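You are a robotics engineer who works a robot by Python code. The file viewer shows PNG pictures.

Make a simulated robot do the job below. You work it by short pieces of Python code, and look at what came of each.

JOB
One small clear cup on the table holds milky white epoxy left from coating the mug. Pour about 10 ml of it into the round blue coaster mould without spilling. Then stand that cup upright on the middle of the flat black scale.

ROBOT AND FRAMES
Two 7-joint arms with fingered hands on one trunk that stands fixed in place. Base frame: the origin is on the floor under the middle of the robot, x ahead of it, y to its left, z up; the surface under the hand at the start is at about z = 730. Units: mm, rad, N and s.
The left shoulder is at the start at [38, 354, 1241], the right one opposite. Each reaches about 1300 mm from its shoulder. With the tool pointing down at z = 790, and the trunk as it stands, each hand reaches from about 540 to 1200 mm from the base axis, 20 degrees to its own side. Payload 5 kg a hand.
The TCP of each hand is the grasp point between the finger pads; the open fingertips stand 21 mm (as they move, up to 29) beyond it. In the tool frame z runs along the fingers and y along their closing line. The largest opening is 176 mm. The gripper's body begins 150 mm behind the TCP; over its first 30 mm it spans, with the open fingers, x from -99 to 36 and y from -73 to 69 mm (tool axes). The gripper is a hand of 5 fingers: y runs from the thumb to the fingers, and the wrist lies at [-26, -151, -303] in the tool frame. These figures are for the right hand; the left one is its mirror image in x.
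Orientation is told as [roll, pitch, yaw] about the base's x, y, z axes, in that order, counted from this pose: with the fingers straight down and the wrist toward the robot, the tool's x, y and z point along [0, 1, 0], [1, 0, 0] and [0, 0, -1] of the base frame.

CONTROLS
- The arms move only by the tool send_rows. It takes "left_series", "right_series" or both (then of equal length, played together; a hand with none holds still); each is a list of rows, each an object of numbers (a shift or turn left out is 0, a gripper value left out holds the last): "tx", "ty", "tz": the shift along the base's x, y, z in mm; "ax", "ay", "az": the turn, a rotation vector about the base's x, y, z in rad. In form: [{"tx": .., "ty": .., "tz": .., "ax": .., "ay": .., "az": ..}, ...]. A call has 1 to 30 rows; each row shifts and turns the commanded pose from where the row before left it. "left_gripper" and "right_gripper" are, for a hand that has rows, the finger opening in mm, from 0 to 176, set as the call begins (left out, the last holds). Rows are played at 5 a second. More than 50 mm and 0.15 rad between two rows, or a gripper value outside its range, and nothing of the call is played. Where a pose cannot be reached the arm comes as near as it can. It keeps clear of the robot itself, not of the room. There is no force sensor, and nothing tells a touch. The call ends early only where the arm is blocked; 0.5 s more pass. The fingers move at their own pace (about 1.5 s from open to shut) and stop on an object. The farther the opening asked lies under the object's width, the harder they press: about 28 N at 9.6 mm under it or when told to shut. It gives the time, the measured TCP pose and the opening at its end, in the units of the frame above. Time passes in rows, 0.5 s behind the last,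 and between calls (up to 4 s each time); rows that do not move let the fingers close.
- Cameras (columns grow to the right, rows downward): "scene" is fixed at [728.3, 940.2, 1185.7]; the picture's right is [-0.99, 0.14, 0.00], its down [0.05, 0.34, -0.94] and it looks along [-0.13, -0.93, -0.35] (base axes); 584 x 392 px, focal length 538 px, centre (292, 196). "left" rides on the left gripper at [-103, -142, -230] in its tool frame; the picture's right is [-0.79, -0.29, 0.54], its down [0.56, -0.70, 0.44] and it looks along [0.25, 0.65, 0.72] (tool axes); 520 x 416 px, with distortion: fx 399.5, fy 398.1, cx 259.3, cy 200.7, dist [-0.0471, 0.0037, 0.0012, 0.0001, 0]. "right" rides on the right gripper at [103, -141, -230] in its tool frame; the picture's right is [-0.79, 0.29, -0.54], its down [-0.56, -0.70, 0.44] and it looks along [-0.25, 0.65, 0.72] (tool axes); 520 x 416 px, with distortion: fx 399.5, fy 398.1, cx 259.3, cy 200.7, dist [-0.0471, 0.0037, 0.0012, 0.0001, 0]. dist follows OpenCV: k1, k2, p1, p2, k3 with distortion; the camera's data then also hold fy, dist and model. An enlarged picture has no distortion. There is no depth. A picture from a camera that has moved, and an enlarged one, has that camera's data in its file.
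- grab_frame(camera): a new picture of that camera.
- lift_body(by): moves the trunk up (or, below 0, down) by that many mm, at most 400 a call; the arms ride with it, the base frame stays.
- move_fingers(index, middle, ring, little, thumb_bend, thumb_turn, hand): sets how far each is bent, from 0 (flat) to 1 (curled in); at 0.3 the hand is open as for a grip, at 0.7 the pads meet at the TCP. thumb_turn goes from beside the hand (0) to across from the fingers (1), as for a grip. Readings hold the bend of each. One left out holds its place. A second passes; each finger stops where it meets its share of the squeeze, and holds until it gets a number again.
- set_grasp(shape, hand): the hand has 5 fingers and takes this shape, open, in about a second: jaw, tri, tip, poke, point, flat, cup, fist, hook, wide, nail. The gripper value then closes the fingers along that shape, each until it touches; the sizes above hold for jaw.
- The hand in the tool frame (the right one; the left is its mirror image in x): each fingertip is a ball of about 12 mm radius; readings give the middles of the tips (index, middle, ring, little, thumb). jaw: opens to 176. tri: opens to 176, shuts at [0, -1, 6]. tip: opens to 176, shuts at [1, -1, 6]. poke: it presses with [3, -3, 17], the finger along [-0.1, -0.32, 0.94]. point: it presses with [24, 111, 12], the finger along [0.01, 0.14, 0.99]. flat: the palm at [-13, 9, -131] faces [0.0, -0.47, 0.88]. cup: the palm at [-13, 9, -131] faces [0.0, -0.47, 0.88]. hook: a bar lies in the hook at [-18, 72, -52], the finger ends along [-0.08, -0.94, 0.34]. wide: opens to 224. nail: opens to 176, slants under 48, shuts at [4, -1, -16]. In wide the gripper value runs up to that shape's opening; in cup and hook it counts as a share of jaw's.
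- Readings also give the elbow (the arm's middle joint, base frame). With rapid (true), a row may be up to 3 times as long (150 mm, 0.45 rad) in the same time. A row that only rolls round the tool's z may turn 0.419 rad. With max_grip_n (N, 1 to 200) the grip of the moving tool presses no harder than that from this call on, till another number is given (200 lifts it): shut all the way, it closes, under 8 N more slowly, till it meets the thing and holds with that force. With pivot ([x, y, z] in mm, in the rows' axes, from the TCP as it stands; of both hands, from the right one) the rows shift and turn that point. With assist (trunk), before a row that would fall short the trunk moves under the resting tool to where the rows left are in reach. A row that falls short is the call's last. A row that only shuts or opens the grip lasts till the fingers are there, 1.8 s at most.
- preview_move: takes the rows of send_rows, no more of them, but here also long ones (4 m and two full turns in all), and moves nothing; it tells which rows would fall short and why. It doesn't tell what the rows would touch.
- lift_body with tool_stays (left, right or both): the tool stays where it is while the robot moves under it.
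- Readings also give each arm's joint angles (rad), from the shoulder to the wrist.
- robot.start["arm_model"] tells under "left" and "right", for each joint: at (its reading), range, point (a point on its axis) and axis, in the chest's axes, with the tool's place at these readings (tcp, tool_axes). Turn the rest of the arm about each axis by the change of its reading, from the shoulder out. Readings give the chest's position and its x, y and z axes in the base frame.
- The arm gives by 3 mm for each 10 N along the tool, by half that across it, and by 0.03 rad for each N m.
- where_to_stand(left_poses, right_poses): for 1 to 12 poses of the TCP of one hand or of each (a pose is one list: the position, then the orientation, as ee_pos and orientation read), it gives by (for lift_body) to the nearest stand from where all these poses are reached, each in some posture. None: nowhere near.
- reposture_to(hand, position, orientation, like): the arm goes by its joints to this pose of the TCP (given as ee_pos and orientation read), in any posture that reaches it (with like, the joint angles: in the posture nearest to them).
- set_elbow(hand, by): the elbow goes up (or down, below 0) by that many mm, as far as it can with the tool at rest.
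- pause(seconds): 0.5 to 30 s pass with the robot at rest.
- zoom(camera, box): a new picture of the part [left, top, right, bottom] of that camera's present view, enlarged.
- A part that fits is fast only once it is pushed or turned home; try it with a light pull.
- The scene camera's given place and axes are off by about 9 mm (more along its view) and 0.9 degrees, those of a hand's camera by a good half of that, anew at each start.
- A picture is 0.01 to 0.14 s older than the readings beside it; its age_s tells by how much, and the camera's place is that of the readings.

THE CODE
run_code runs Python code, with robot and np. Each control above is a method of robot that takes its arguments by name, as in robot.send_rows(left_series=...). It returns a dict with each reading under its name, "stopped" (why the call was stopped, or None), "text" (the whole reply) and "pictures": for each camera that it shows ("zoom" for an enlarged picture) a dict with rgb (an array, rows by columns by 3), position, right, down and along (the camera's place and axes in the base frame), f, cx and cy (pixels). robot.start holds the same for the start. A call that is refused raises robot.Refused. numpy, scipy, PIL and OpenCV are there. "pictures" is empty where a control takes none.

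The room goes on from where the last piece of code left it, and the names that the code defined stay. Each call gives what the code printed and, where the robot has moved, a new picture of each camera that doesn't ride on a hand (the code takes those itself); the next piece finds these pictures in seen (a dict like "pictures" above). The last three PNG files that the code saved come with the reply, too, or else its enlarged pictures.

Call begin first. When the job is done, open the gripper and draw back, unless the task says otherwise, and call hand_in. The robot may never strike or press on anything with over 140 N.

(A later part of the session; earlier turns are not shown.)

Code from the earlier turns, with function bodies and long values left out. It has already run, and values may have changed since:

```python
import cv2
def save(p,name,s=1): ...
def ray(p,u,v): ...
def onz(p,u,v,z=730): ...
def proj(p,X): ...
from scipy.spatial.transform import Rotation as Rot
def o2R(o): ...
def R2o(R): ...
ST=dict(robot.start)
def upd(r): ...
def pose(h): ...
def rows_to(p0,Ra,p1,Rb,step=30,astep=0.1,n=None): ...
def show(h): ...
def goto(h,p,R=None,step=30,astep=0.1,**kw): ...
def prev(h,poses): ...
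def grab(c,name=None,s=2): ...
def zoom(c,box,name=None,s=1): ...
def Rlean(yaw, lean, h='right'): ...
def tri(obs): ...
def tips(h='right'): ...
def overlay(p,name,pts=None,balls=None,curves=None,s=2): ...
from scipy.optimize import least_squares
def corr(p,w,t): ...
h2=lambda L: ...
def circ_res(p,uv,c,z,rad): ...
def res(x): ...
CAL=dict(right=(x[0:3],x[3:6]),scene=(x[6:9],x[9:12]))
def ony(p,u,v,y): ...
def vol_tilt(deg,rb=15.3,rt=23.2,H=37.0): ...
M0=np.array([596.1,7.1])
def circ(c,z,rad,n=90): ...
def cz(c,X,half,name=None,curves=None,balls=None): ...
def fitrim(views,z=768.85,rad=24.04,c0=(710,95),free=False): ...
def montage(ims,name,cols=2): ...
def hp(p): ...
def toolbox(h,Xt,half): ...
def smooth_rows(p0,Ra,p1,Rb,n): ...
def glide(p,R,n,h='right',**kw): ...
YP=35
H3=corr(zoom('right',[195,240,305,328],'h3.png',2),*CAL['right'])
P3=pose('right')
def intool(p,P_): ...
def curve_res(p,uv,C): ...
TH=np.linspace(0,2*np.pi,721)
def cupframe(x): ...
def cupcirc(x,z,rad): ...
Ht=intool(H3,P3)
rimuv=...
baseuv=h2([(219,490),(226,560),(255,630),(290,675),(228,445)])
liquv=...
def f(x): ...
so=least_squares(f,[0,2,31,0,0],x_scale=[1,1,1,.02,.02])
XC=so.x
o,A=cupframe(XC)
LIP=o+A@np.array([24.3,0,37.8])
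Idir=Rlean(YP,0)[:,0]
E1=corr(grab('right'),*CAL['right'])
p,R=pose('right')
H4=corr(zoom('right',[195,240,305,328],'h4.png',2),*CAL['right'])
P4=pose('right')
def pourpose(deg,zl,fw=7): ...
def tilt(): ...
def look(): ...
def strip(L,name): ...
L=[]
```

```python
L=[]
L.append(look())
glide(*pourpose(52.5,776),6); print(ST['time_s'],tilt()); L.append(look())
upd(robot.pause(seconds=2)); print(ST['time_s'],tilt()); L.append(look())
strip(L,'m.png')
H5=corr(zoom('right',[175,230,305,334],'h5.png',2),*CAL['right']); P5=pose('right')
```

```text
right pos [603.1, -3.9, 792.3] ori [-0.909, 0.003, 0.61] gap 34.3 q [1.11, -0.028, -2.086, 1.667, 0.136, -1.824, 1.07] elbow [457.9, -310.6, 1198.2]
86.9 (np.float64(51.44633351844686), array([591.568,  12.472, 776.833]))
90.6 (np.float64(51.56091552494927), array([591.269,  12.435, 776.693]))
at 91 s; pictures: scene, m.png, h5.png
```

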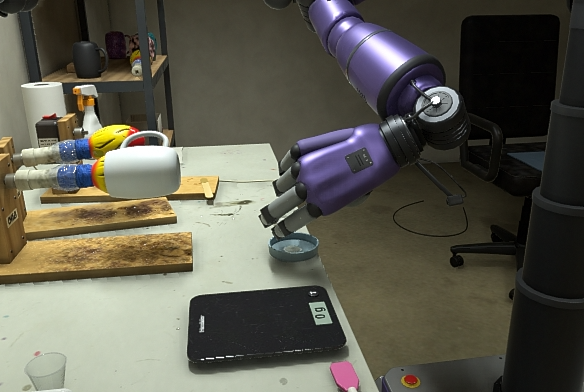

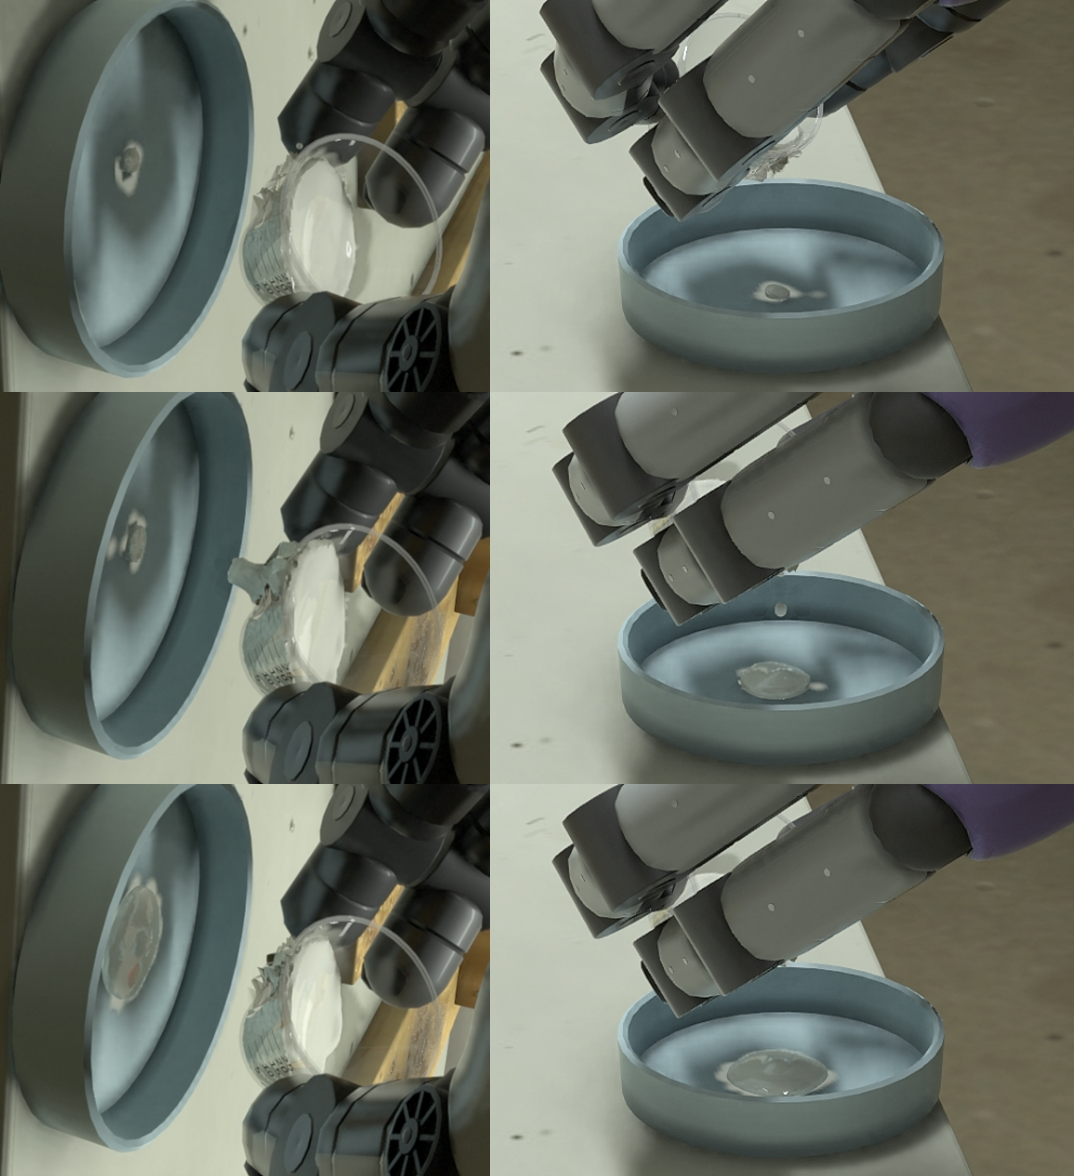

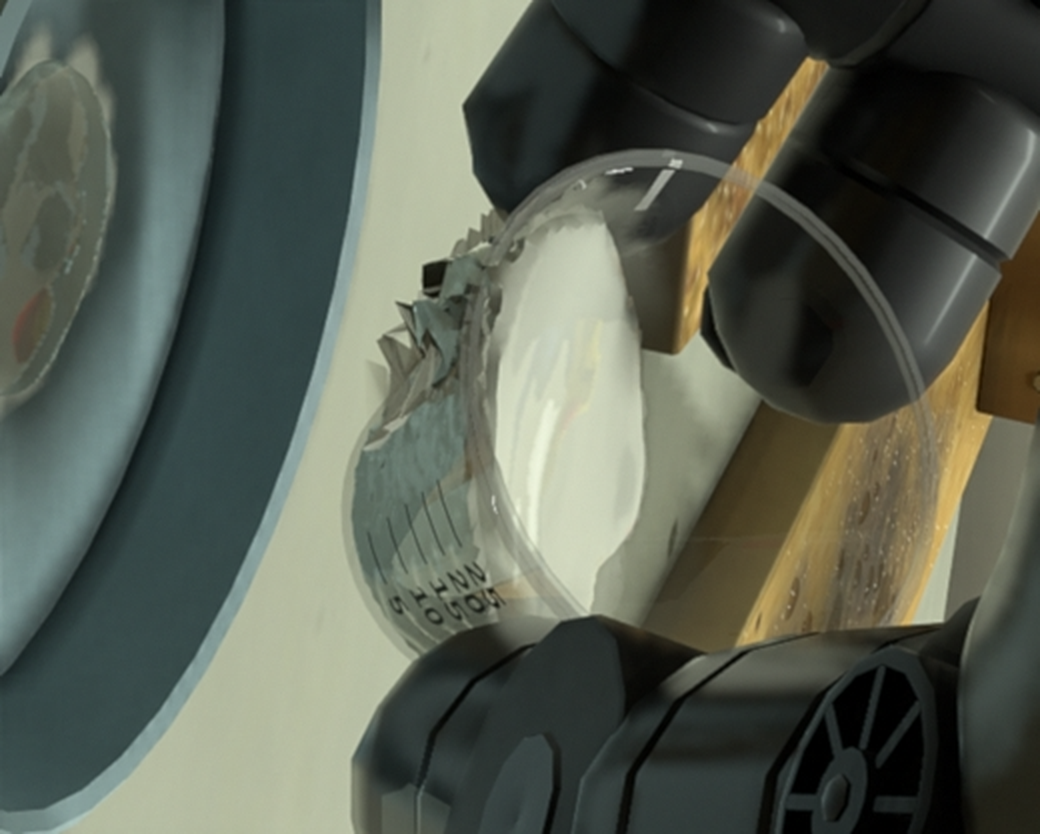

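```python
RB,RT,ZF,HH=15.25,23.2,1.0,37.6
rin=lambda z:RB+(RT-RB)*(z-ZF)/(HH-ZF)
def cupvol(n,d):
    z=ZF+(np.arange(400)+.5)/400*(HH-ZF); r=rin(z); s_=max(np.hypot(n[0],n[1]),1e-6)
    x0=np.clip((n[2]*z-d)/s_/r,-1,1); return (r*r*(np.arccos(x0)-x0*np.sqrt(1-x0*x0))).sum()*(HH-ZF)/400/1000
def level_for(n,V):
    from scipy.optimize import brentq
    return brentq(lambda d:cupvol(n,d)-V,-40,60)
def outline(x,P_,V):
    o,A=cupframe(x); n=(P_[1]@A).T@np.array([0,0,1.]); d=level_for(n,V)
    k=(RT-RB)/(HH-ZF); r0=RB-k*ZF; c=n[0]*np.cos(TH)+n[1]*np.sin(TH)
    z=(d-c*r0)/(n[2]+c*k); r=r0+k*z
    lo=z<ZF; r[lo]=((d-n[2]*ZF)/c)[lo]; z[lo]=ZF
    ok=z<HH
    return (o+np.stack([r*np.cos(TH),r*np.sin(TH),z],1)@A.T)[ok],np.degrees(np.arccos(n[2])),d-(n[2]*HH-np.hypot(n[0],n[1])*RT)
print('upright 20.56 ->',cupvol(np.array([0,0,1.]),20.56))
Ht=intool(H5,P5)
rimuv=h2([(660,158),(580,180),(515,235),(478,320),(468,420),(490,510),(540,580),(740,178),(820,230),(885,320),(925,420),(930,520),(910,610)])
baseuv=h2([(343,500),(352,570),(385,630),(355,440)])
def f(x): return np.r_[curve_res(Ht,rimuv,cupcirc(x,37.34,24.04)),curve_res(Ht,baseuv,cupcirc(x,0,15.71)),(x[:3]-XC[:3])/3]
so=least_squares(f,XC,x_scale=[1,1,1,.02,.02]); XC5=so.x; print(XC5,np.degrees(XC5[3:]),np.abs(so.fun).max())
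cv=[]
for V in [18.7,15,12,9]:
    c,t,hd=outline(XC5,P5,V); cv.append(c[::6]); print(V,t,hd)
overlay(Ht,'o5.png',curves=cv)
overlay(intool(H4,P4),'o4.png',curves=[outline(XC,P4,V)[0][::6] for V in [18.7,15]])
L=[look()]; strip(L,'m.png'); print(robot.grab_frame(camera='scene').get('time_s'))
```

```text
upright 20.56 -> 18.66716770817272
[ 0.715  1.102 30.551 -0.022  0.034] [-1.278  1.922] 0.5747431132460834
18.7 50.28090920233151 5.373413098336503
15 50.28090920233151 3.0655255454354187
12 50.28090920233151 1.1285348262296742
9 50.28090920233151 -0.9854950661821666
None
at 91 s; pictures: o5.png, o4.png, m.png
```

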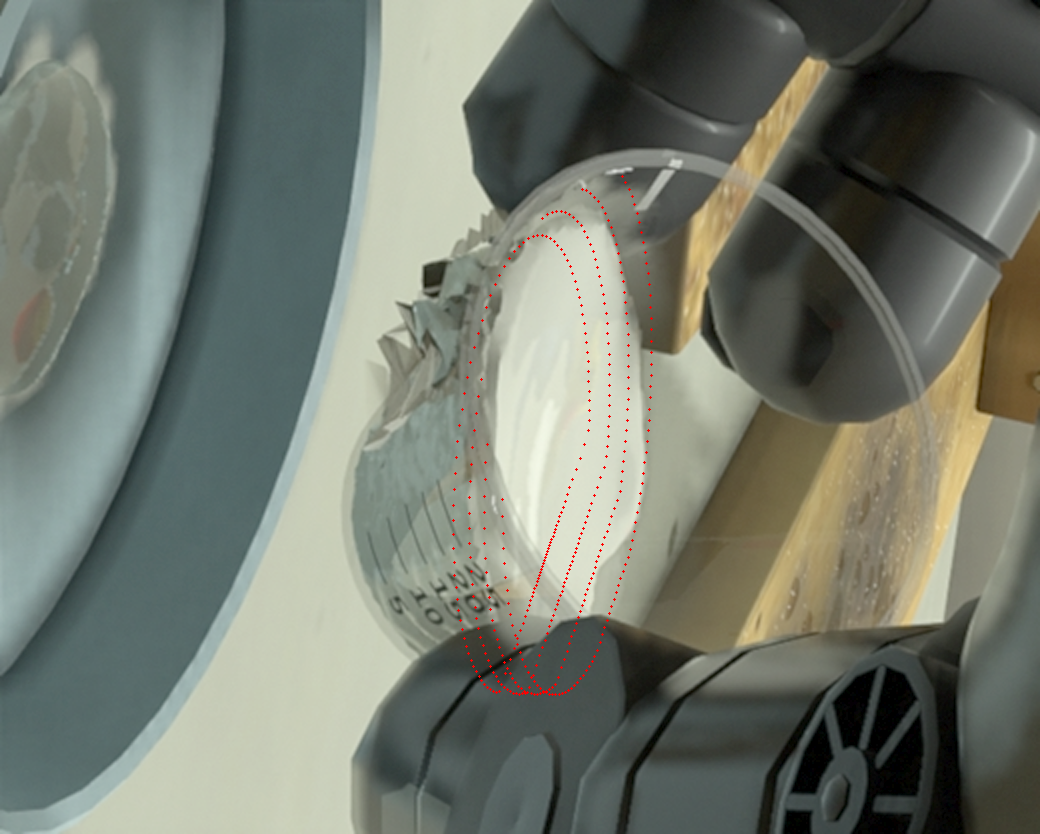

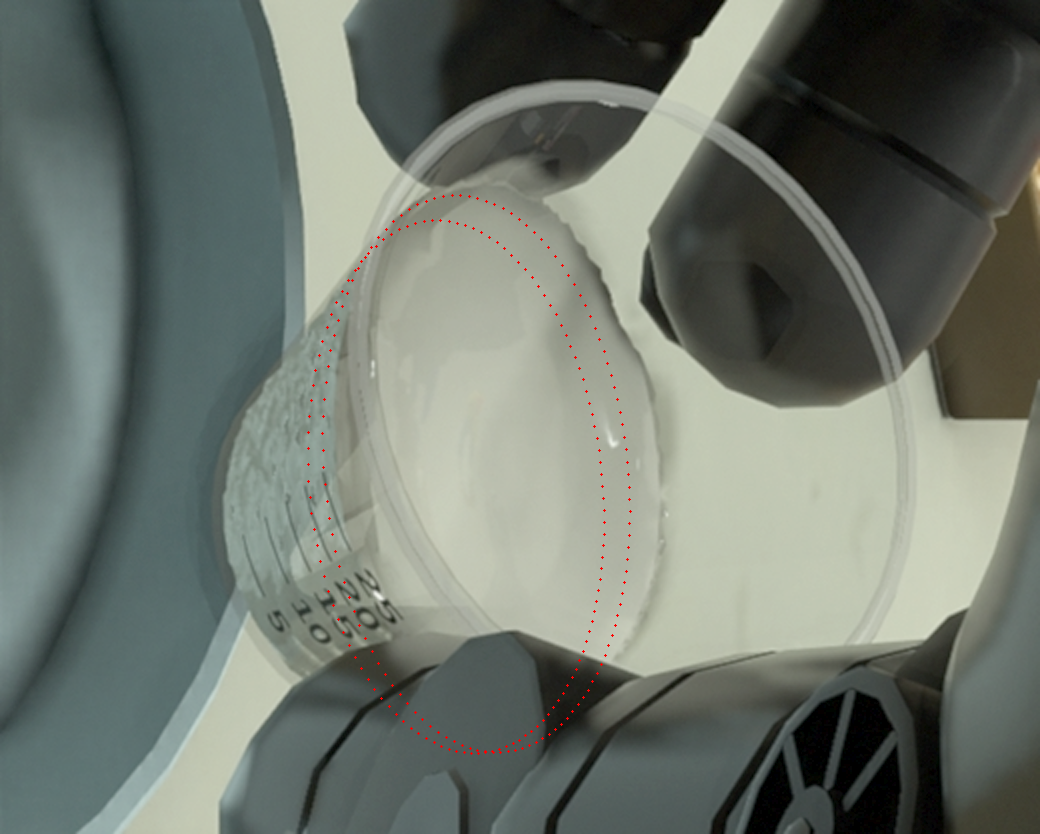

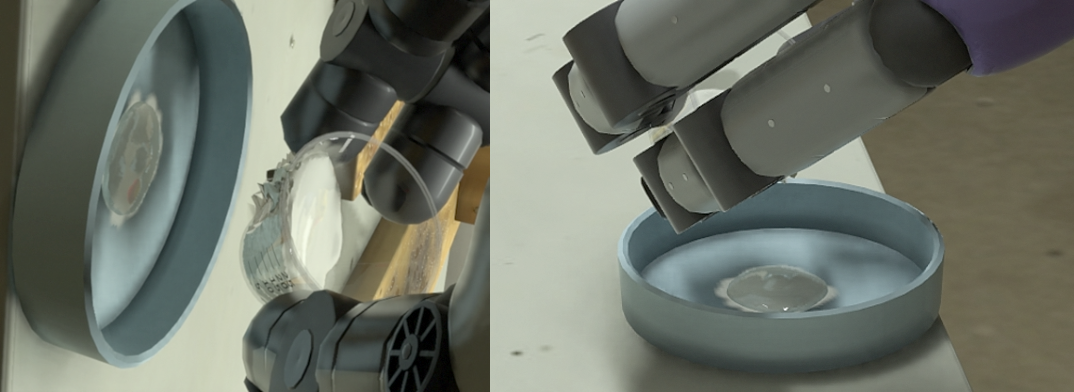

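```python
XC=XC5
L=[]
glide(*pourpose(58.5,775),6); print(ST['time_s'],tilt()); L.append(look())
upd(robot.pause(seconds=2)); print(ST['time_s'],tilt()); L.append(look())
upd(robot.pause(seconds=2)); print(ST['time_s'],tilt()); L.append(look())
strip(L,'m.png')
H6=corr(zoom('right',[175,230,305,334]),*CAL['right']); P6=pose('right')
overlay(intool(H6,P6),'o6.png',curves=[outline(XC,P6,V)[0][::6] for V in [15,12,9]]+[cupcirc(XC,37.34,24.04)[::12],cupcirc(XC,0,15.71)[::12]])
```

```text
right pos [602.4, -1.2, 792.4] ori [-1.019, -0.002, 0.611] gap 34.3 q [0.969, -0.024, -1.997, 1.595, -0.07, -1.887, 0.887] elbow [417.7, -309.7, 1143.3]
92.3 (np.float64(56.47436783949505), array([591.962,  13.718, 774.828]))
96.0 (np.float64(56.420389760100335), array([592.265,  13.542, 775.046]))
99.1 (np.float64(56.420389760100335), array([592.265,  13.542, 775.046]))
at 99 s; pictures: scene, m.png, o6.png
```

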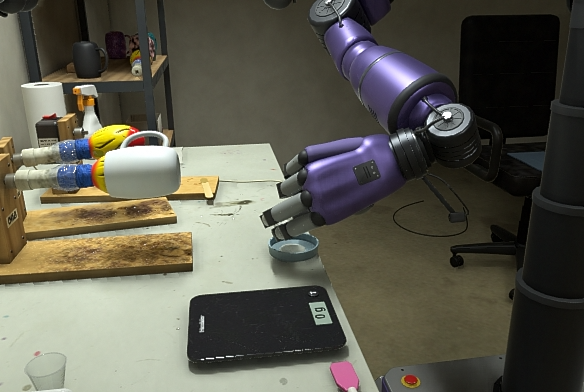

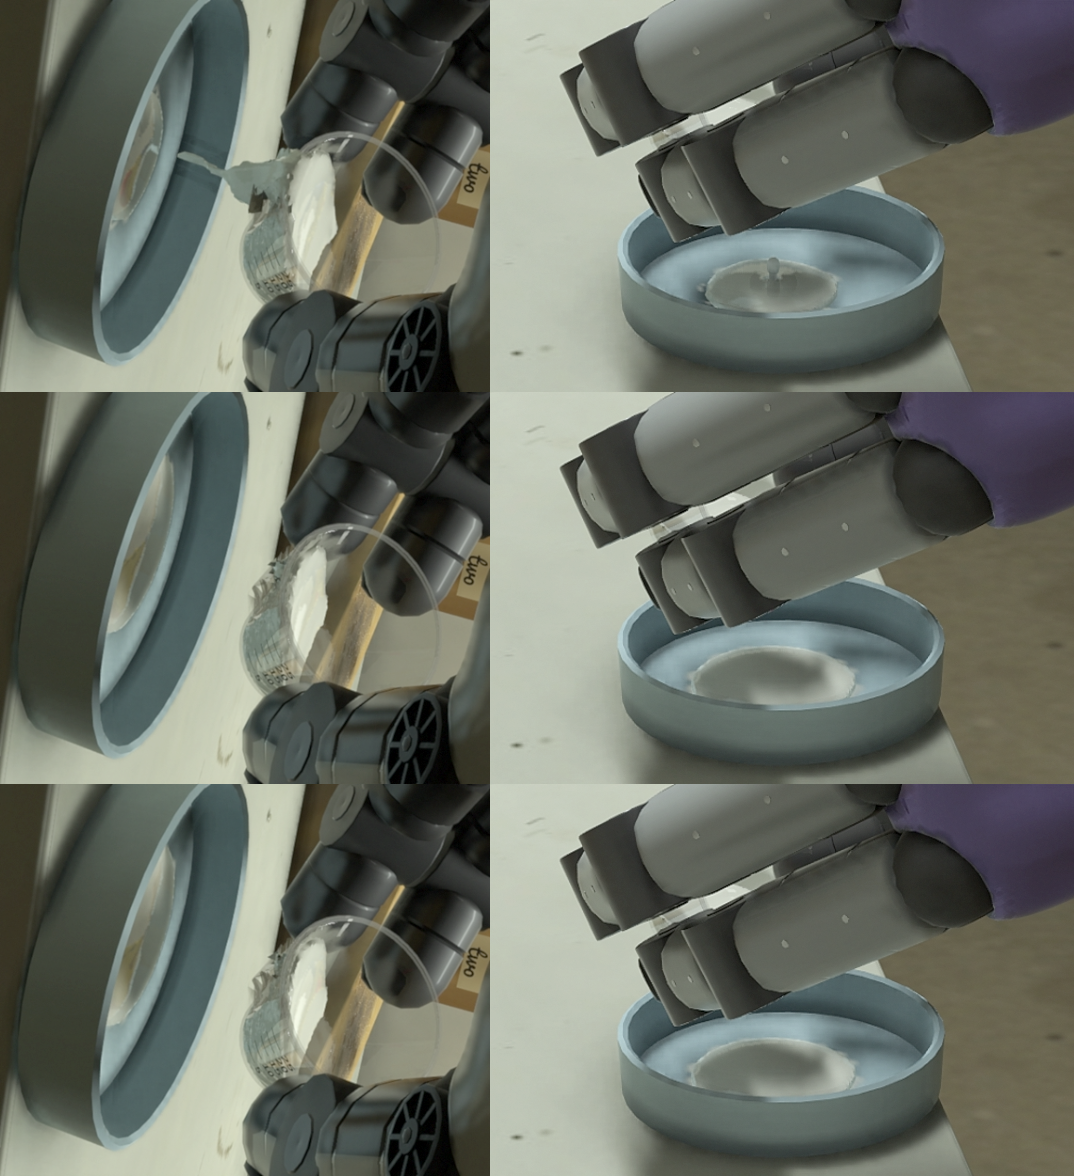

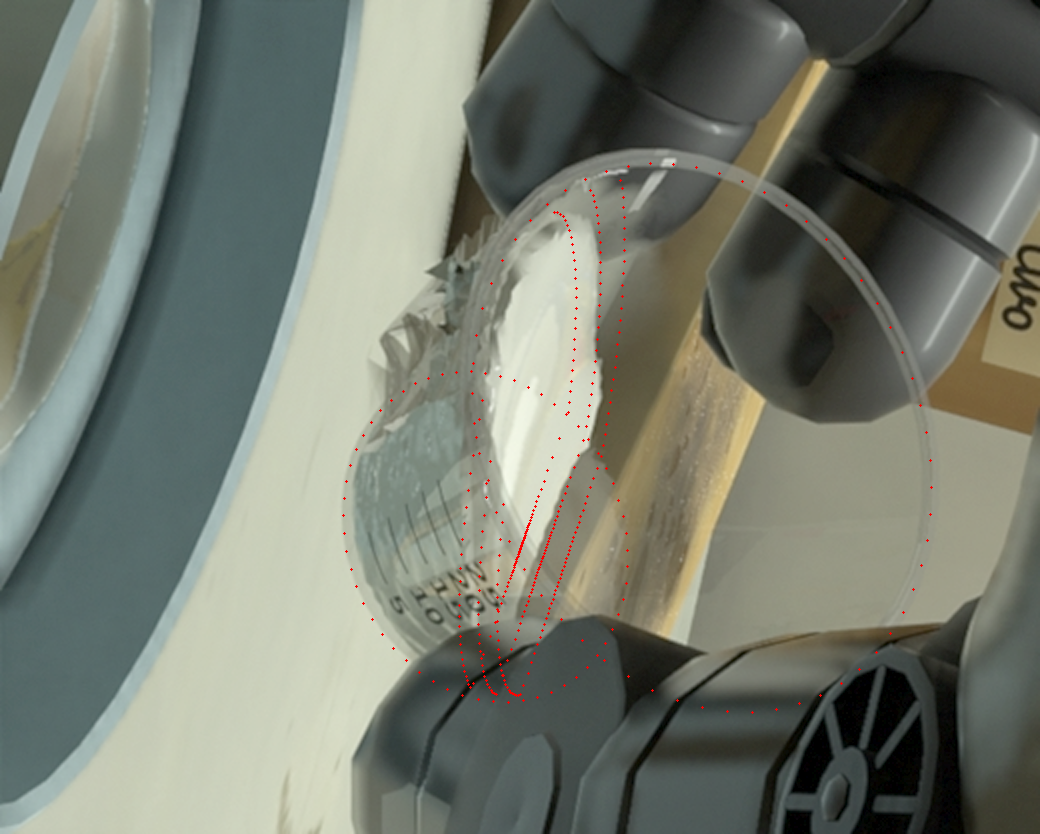

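```python
def path(poses,ns,h='right'):
    p0,Ra=pose(h); rows=[]
    for (p,R),n in zip(poses,ns):
        rows+=rows_to(p0,Ra,p,R,n=n); p0,Ra=np.array(p,float),R
    pv=robot.preview_move(**{h+'_series':rows})
    if not pv['text'].startswith('every row'): print(pv['text']); raise RuntimeError('reach')
    r=upd(robot.send_rows(**{h+'_series':rows})); show(h); return r
L=[]
path([pourpose(54,777),pourpose(35,785),pourpose(15,796),pourpose(4,801),pourpose(1.5,802)],[2,5,5,3,2]); print(ST['time_s'],tilt()); L.append(look())
upd(robot.pause(seconds=5)); L.append(look())
strip(L,'m.png')
H7=corr(zoom('right',[195,240,305,328],'h7.png',2),*CAL['right']); P7=pose('right')
E2=cz('scene',np.r_[M0,770],48,'e2.png')
```

```text
right pos [605.2, -8.0, 796.9] ori [-0.031, 0.0, 0.612] gap 33.7 q [0.955, 0.494, -1.581, 1.911, 0.38, -1.093, 0.995] elbow [394.3, -560.6, 1174.9]
103.7 (np.float64(1.285922772562621), array([590.992,  12.195, 802.431]))
at 110 s; pictures: scene, m.png, h7.png, e2.png
```

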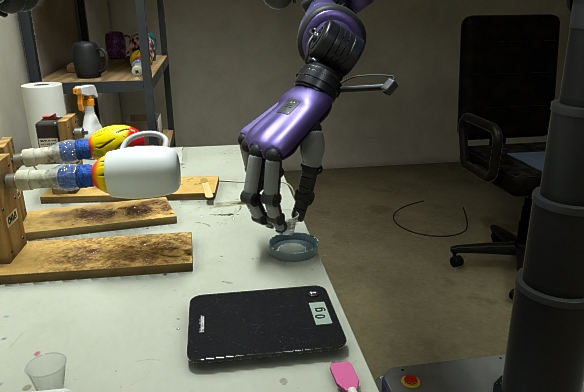

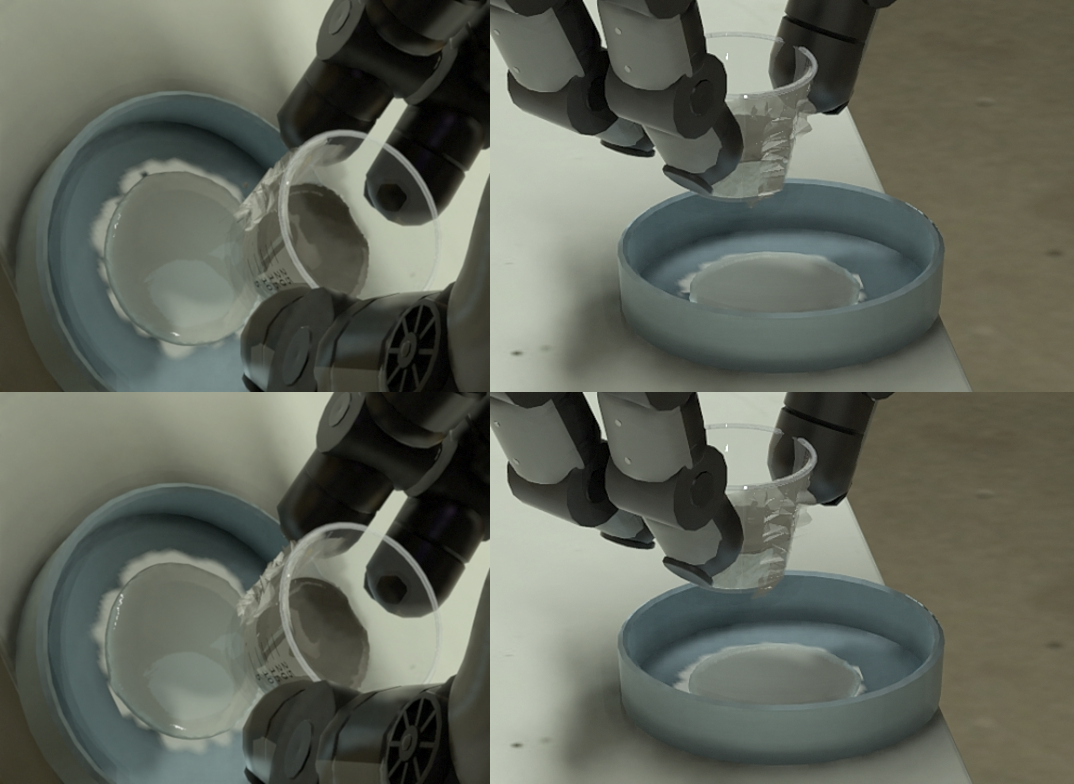

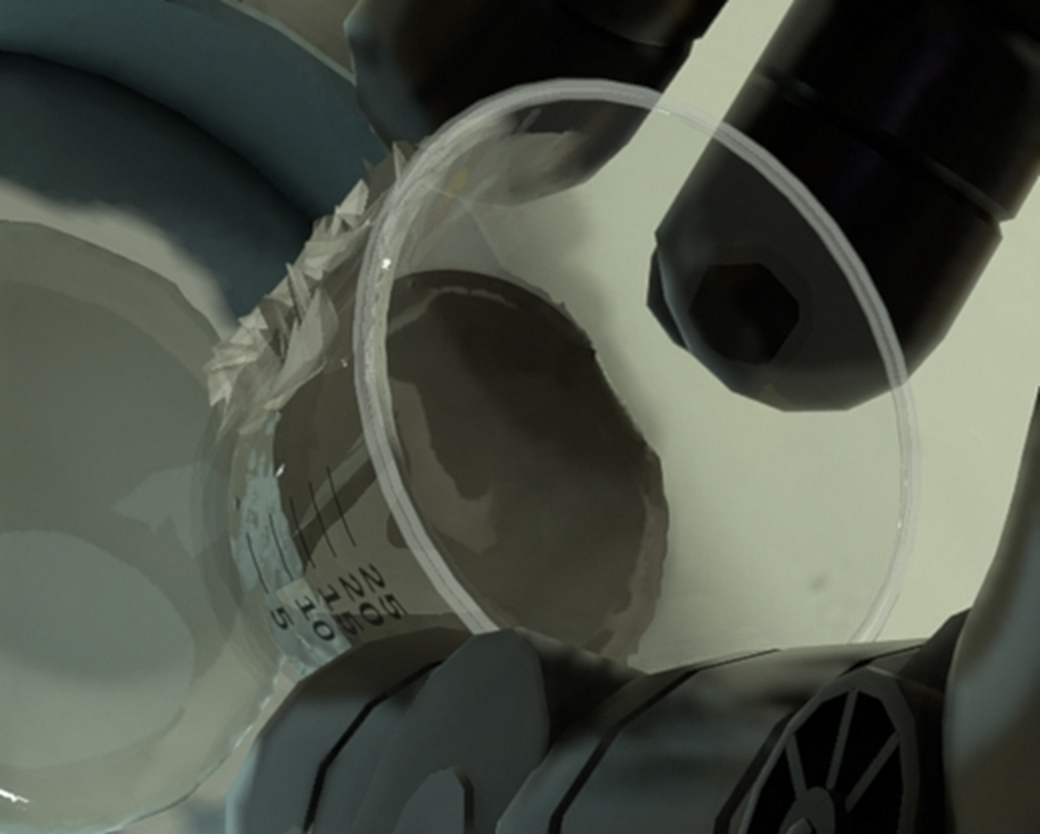

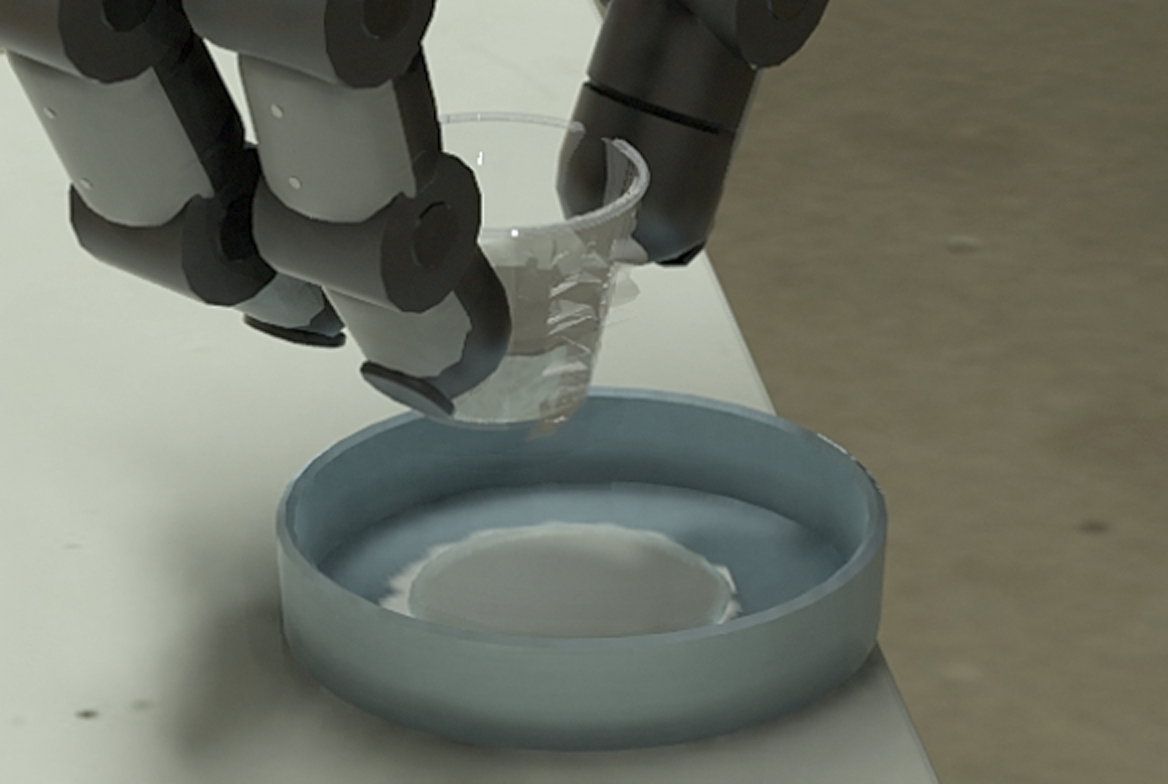

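```python
Ht=intool(H7,P7)
rimuv=h2([(580,89),(500,107),(420,168),(375,260),(365,350),(385,460),(430,560),(475,622),(660,101),(750,152),(830,240),(890,350),(911,480),(895,580),(865,635)])
baseuv=h2([(213,490),(221,560),(248,625),(283,668)])
def f(x): return np.r_[curve_res(Ht,rimuv,cupcirc(x,37.34,24.04)),curve_res(Ht,baseuv,cupcirc(x,0,15.71)),(x[:3]-XC[:3])/3]
so=least_squares(f,XC,x_scale=[1,1,1,.02,.02]); XC7=so.x; print(XC7,np.degrees(XC7[3:]),np.abs(so.fun).max())
overlay(Ht,'o7.png',curves=[outline(XC7,P7,V)[0][::6] for V in [14,12,10]])
def uppose(yaw,xy,zb,x=None):
    o,A=cupframe(XC if x is None else x); R=Rlean(yaw,0)
    a=R@A[:,2]; w=np.cross(a,[0,0,1.]); R=Rot.from_rotvec(w).as_matrix()@R
    return np.r_[xy,zb]-R@o,R
XC=XC7
glide(*uppose(-25,M0+[8,-3],768),18); print(tilt())
upd(robot.pause(seconds=4))
p,R=pose('right')
E3=cz('scene',p-[0,0,12],24,'e3.png'); E4=cz('scene',np.r_[M0,765],48,'e4.png')
```

```text
[-0.674  1.774 30.526 -0.008  0.03 ] [-0.451  1.736] 0.4631175417830293
right pos [605.2, 6.7, 797.5] ori [-0.036, 0.01, -0.433] gap 33.7 q [0.763, 0.164, -1.401, 1.735, 0.138, -1.874, 1.737] elbow [369.6, -399.2, 1081.3]
(np.float64(0.34884622175163005), array([615.597,  29.126, 802.907]))
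at 120 s; pictures: scene, o7.png, e3.png, e4.png
```

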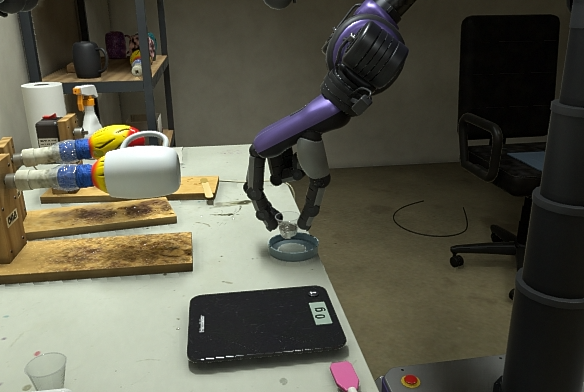

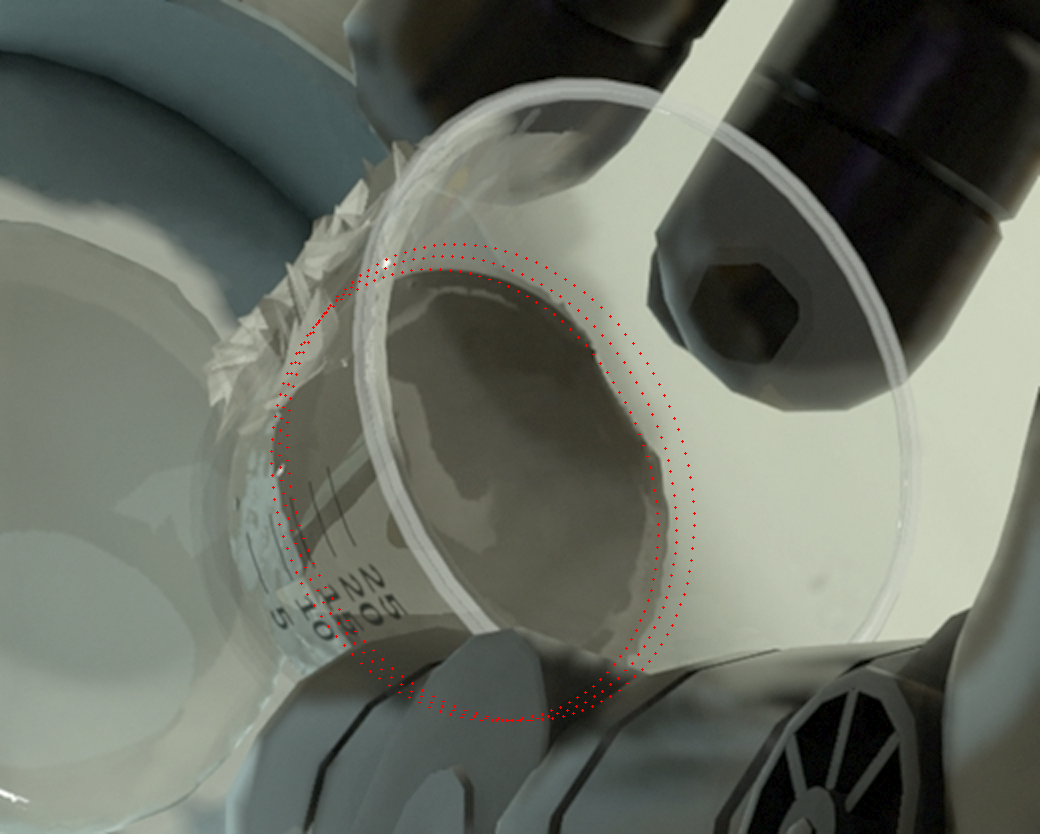

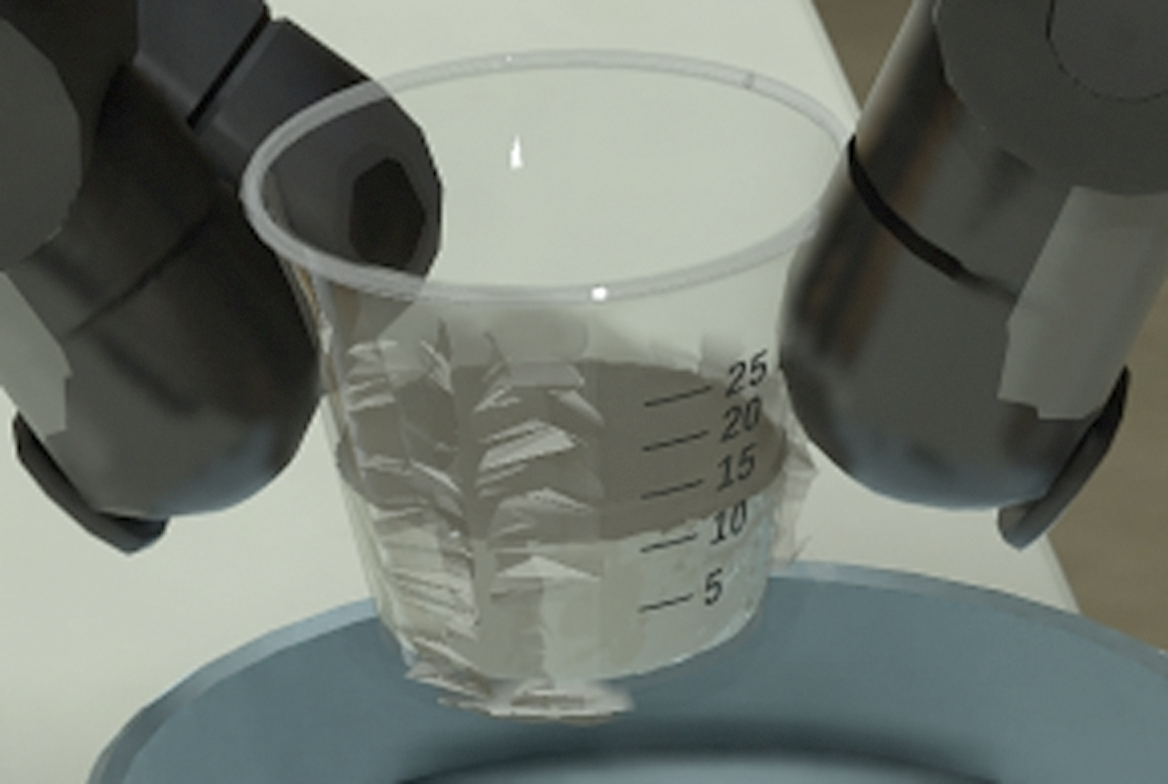

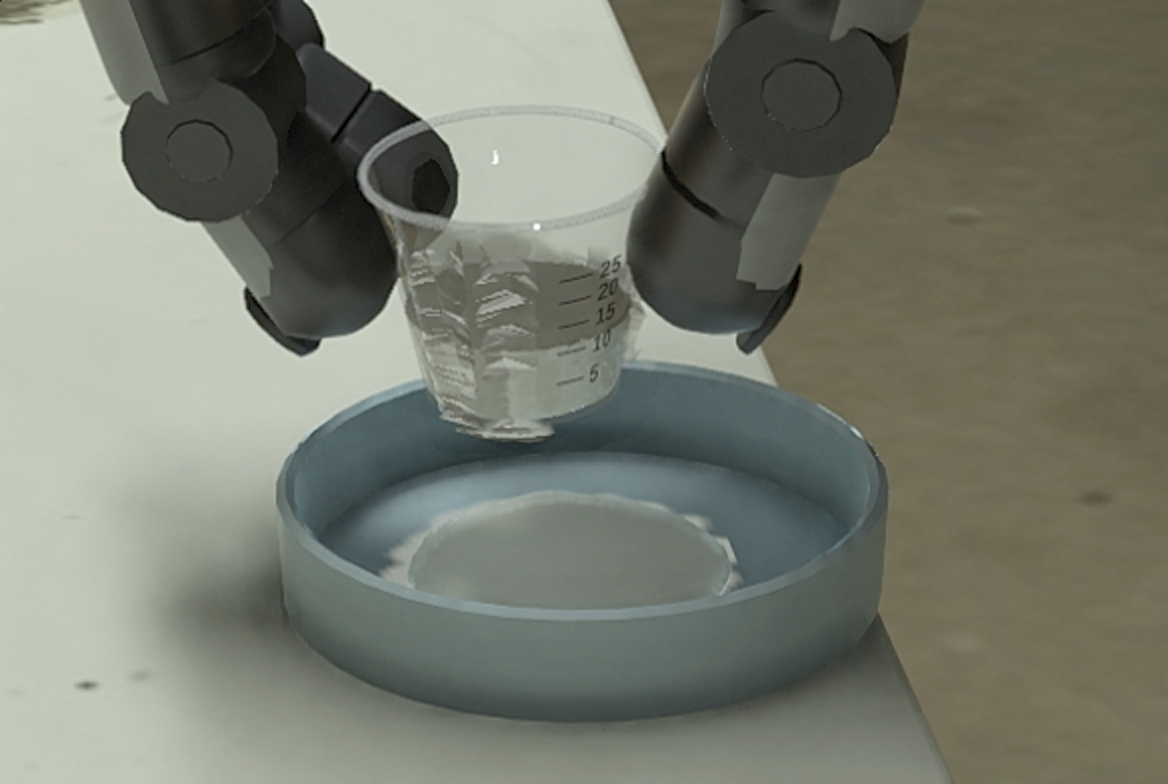

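```python
YP=38; Idir=Rlean(YP,0)[:,0]
o,A=cupframe(XC); LIP=o+A@np.array([24.3,0,37.8]); print(LIP)
glide(*pourpose(2,803),16)
prev('right',[pourpose(20,794),pourpose(40,782),pourpose(55,777),pourpose(62.5,775),pourpose(66,775)])
path([pourpose(6,801),pourpose(20,794),pourpose(40,782),pourpose(48,779)],[2,4,6,4]); print(tilt())
L=[look()]
glide(*pourpose(62.3,775),9); print(ST['time_s'],tilt()); L.append(look())
upd(robot.pause(seconds=3)); print(ST['time_s'],tilt()); L.append(look())
upd(robot.pause(seconds=2)); print(ST['time_s'],tilt()); L.append(look())
strip(L,'m.png')
E5=cz('scene',np.r_[M0,765],48,'e5.png')
```

```text
[22.47   1.474 -7.991]
right pos [603.6, -6.4, 798.5] ori [-0.026, 0.001, 0.661] gap 32.7 q [0.972, 0.501, -1.595, 1.906, 0.414, -1.051, 0.953] elbow [393.3, -560.8, 1182.7]
every row is in reach
right fingertips at the last pose, as now bent (base frame): [[625.0, 17.0, 774.0], [632.0, 7.0, 802.0], [544.0, 58.0, 875.0], [542.0, 57.0, 897.0], [581.0, -23.0, 789.0]]
right pos [603.9, -4.9, 789.6] ori [-0.844, 0.004, 0.668] gap 35.2 q [0.972, 0.099, -1.911, 1.73, -0.056, -1.747, 0.887] elbow [426.8, -367.7, 1146.8]
(np.float64(46.621301018877), array([592.074,  12.395, 778.113]))
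right pos [601.7, -0.3, 791.0] ori [-1.085, -0.001, 0.666] gap 35.2 q [0.937, -0.021, -2.014, 1.583, -0.159, -1.885, 0.822] elbow [412.7, -310.4, 1130.9]
132.0 (np.float64(60.4314957554076), array([592.024,  14.427, 774.863]))
135.8 (np.float64(60.31690955074414), array([592.204,  14.252, 774.798]))
137.8 (np.float64(60.31690955074414), array([592.204,  14.252, 774.798]))
at 138 s; pictures: scene, m.png, e5.png
```

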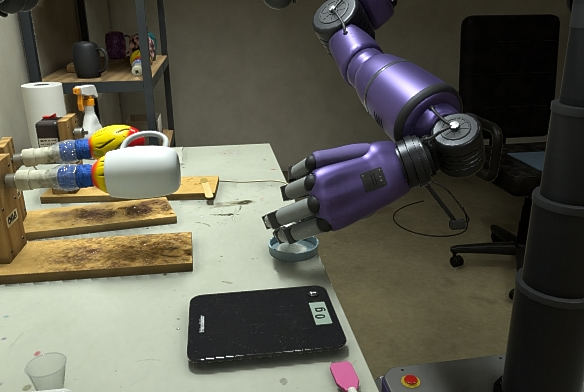

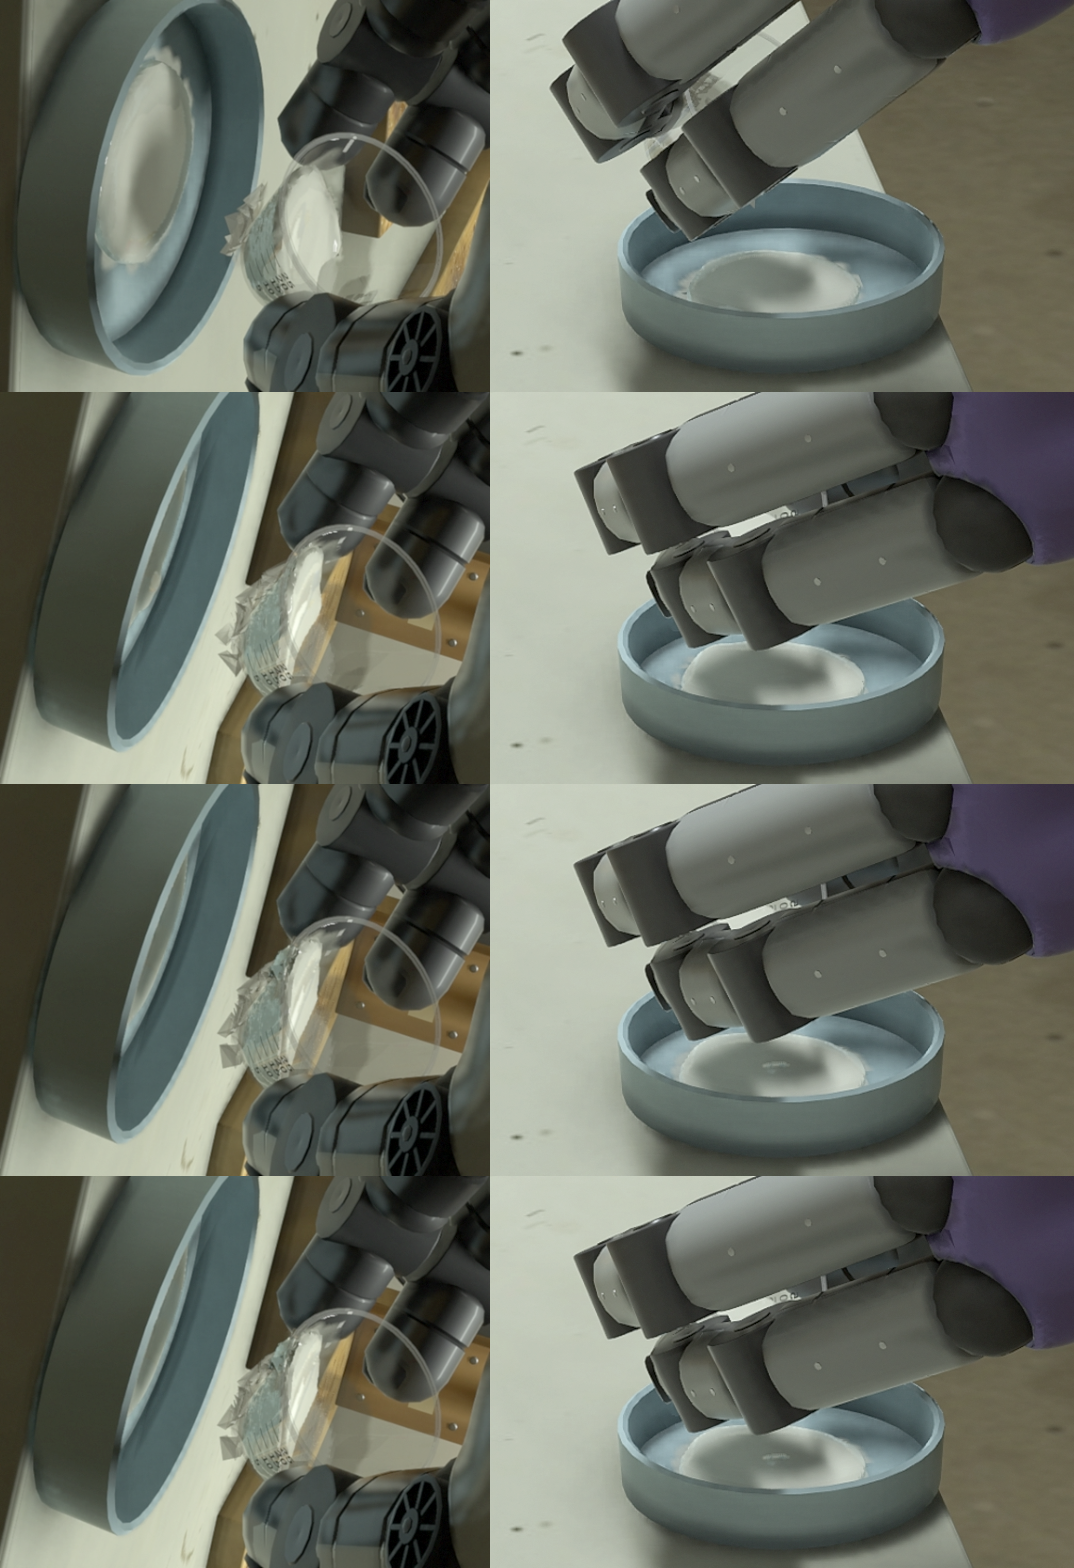

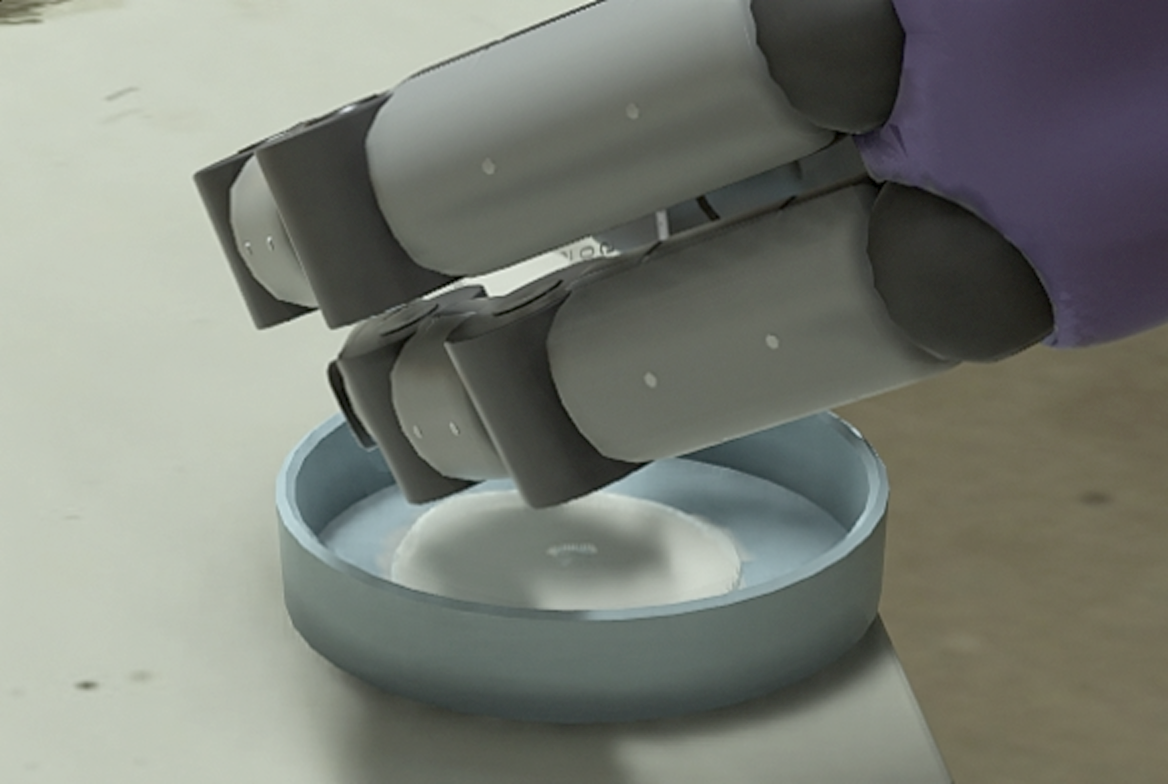

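```python
L=[]
p,R=pose('right'); Y=R[:,1]; w=-np.radians(1.8)*np.array([Y[0],Y[1],0])
Rn=Rot.from_rotvec(w).as_matrix()@R
print('check sign',np.degrees(np.arccos(-Rn[2,2])),np.degrees(np.arccos(-R[2,2])))
Lw=p+R@LIP
assert -Rn[2,2]<-R[2,2]
glide(Lw-Rn@LIP,Rn,3); print(ST['time_s'],tilt()); L.append(look())
upd(robot.pause(seconds=4)); print(ST['time_s'],tilt()); L.append(look())
strip(L,'m.png')
E6=cz('scene',np.r_[M0,765],48,'e6.png')
```

```text
check sign 63.851343262842164 62.05134441211427
right pos [601.7, -0.0, 791.1] ori [-1.112, -0.005, 0.659] gap 33.0 q [0.89, -0.016, -1.972, 1.564, -0.23, -1.89, 0.763] elbow [397.4, -313.1, 1111.1]
138.8 (np.float64(61.98081832203885), array([592.451,  14.486, 774.501]))
142.8 (np.float64(62.09540079514372), array([592.728,  14.432, 774.867]))
at 143 s; pictures: scene, m.png, e6.png
```

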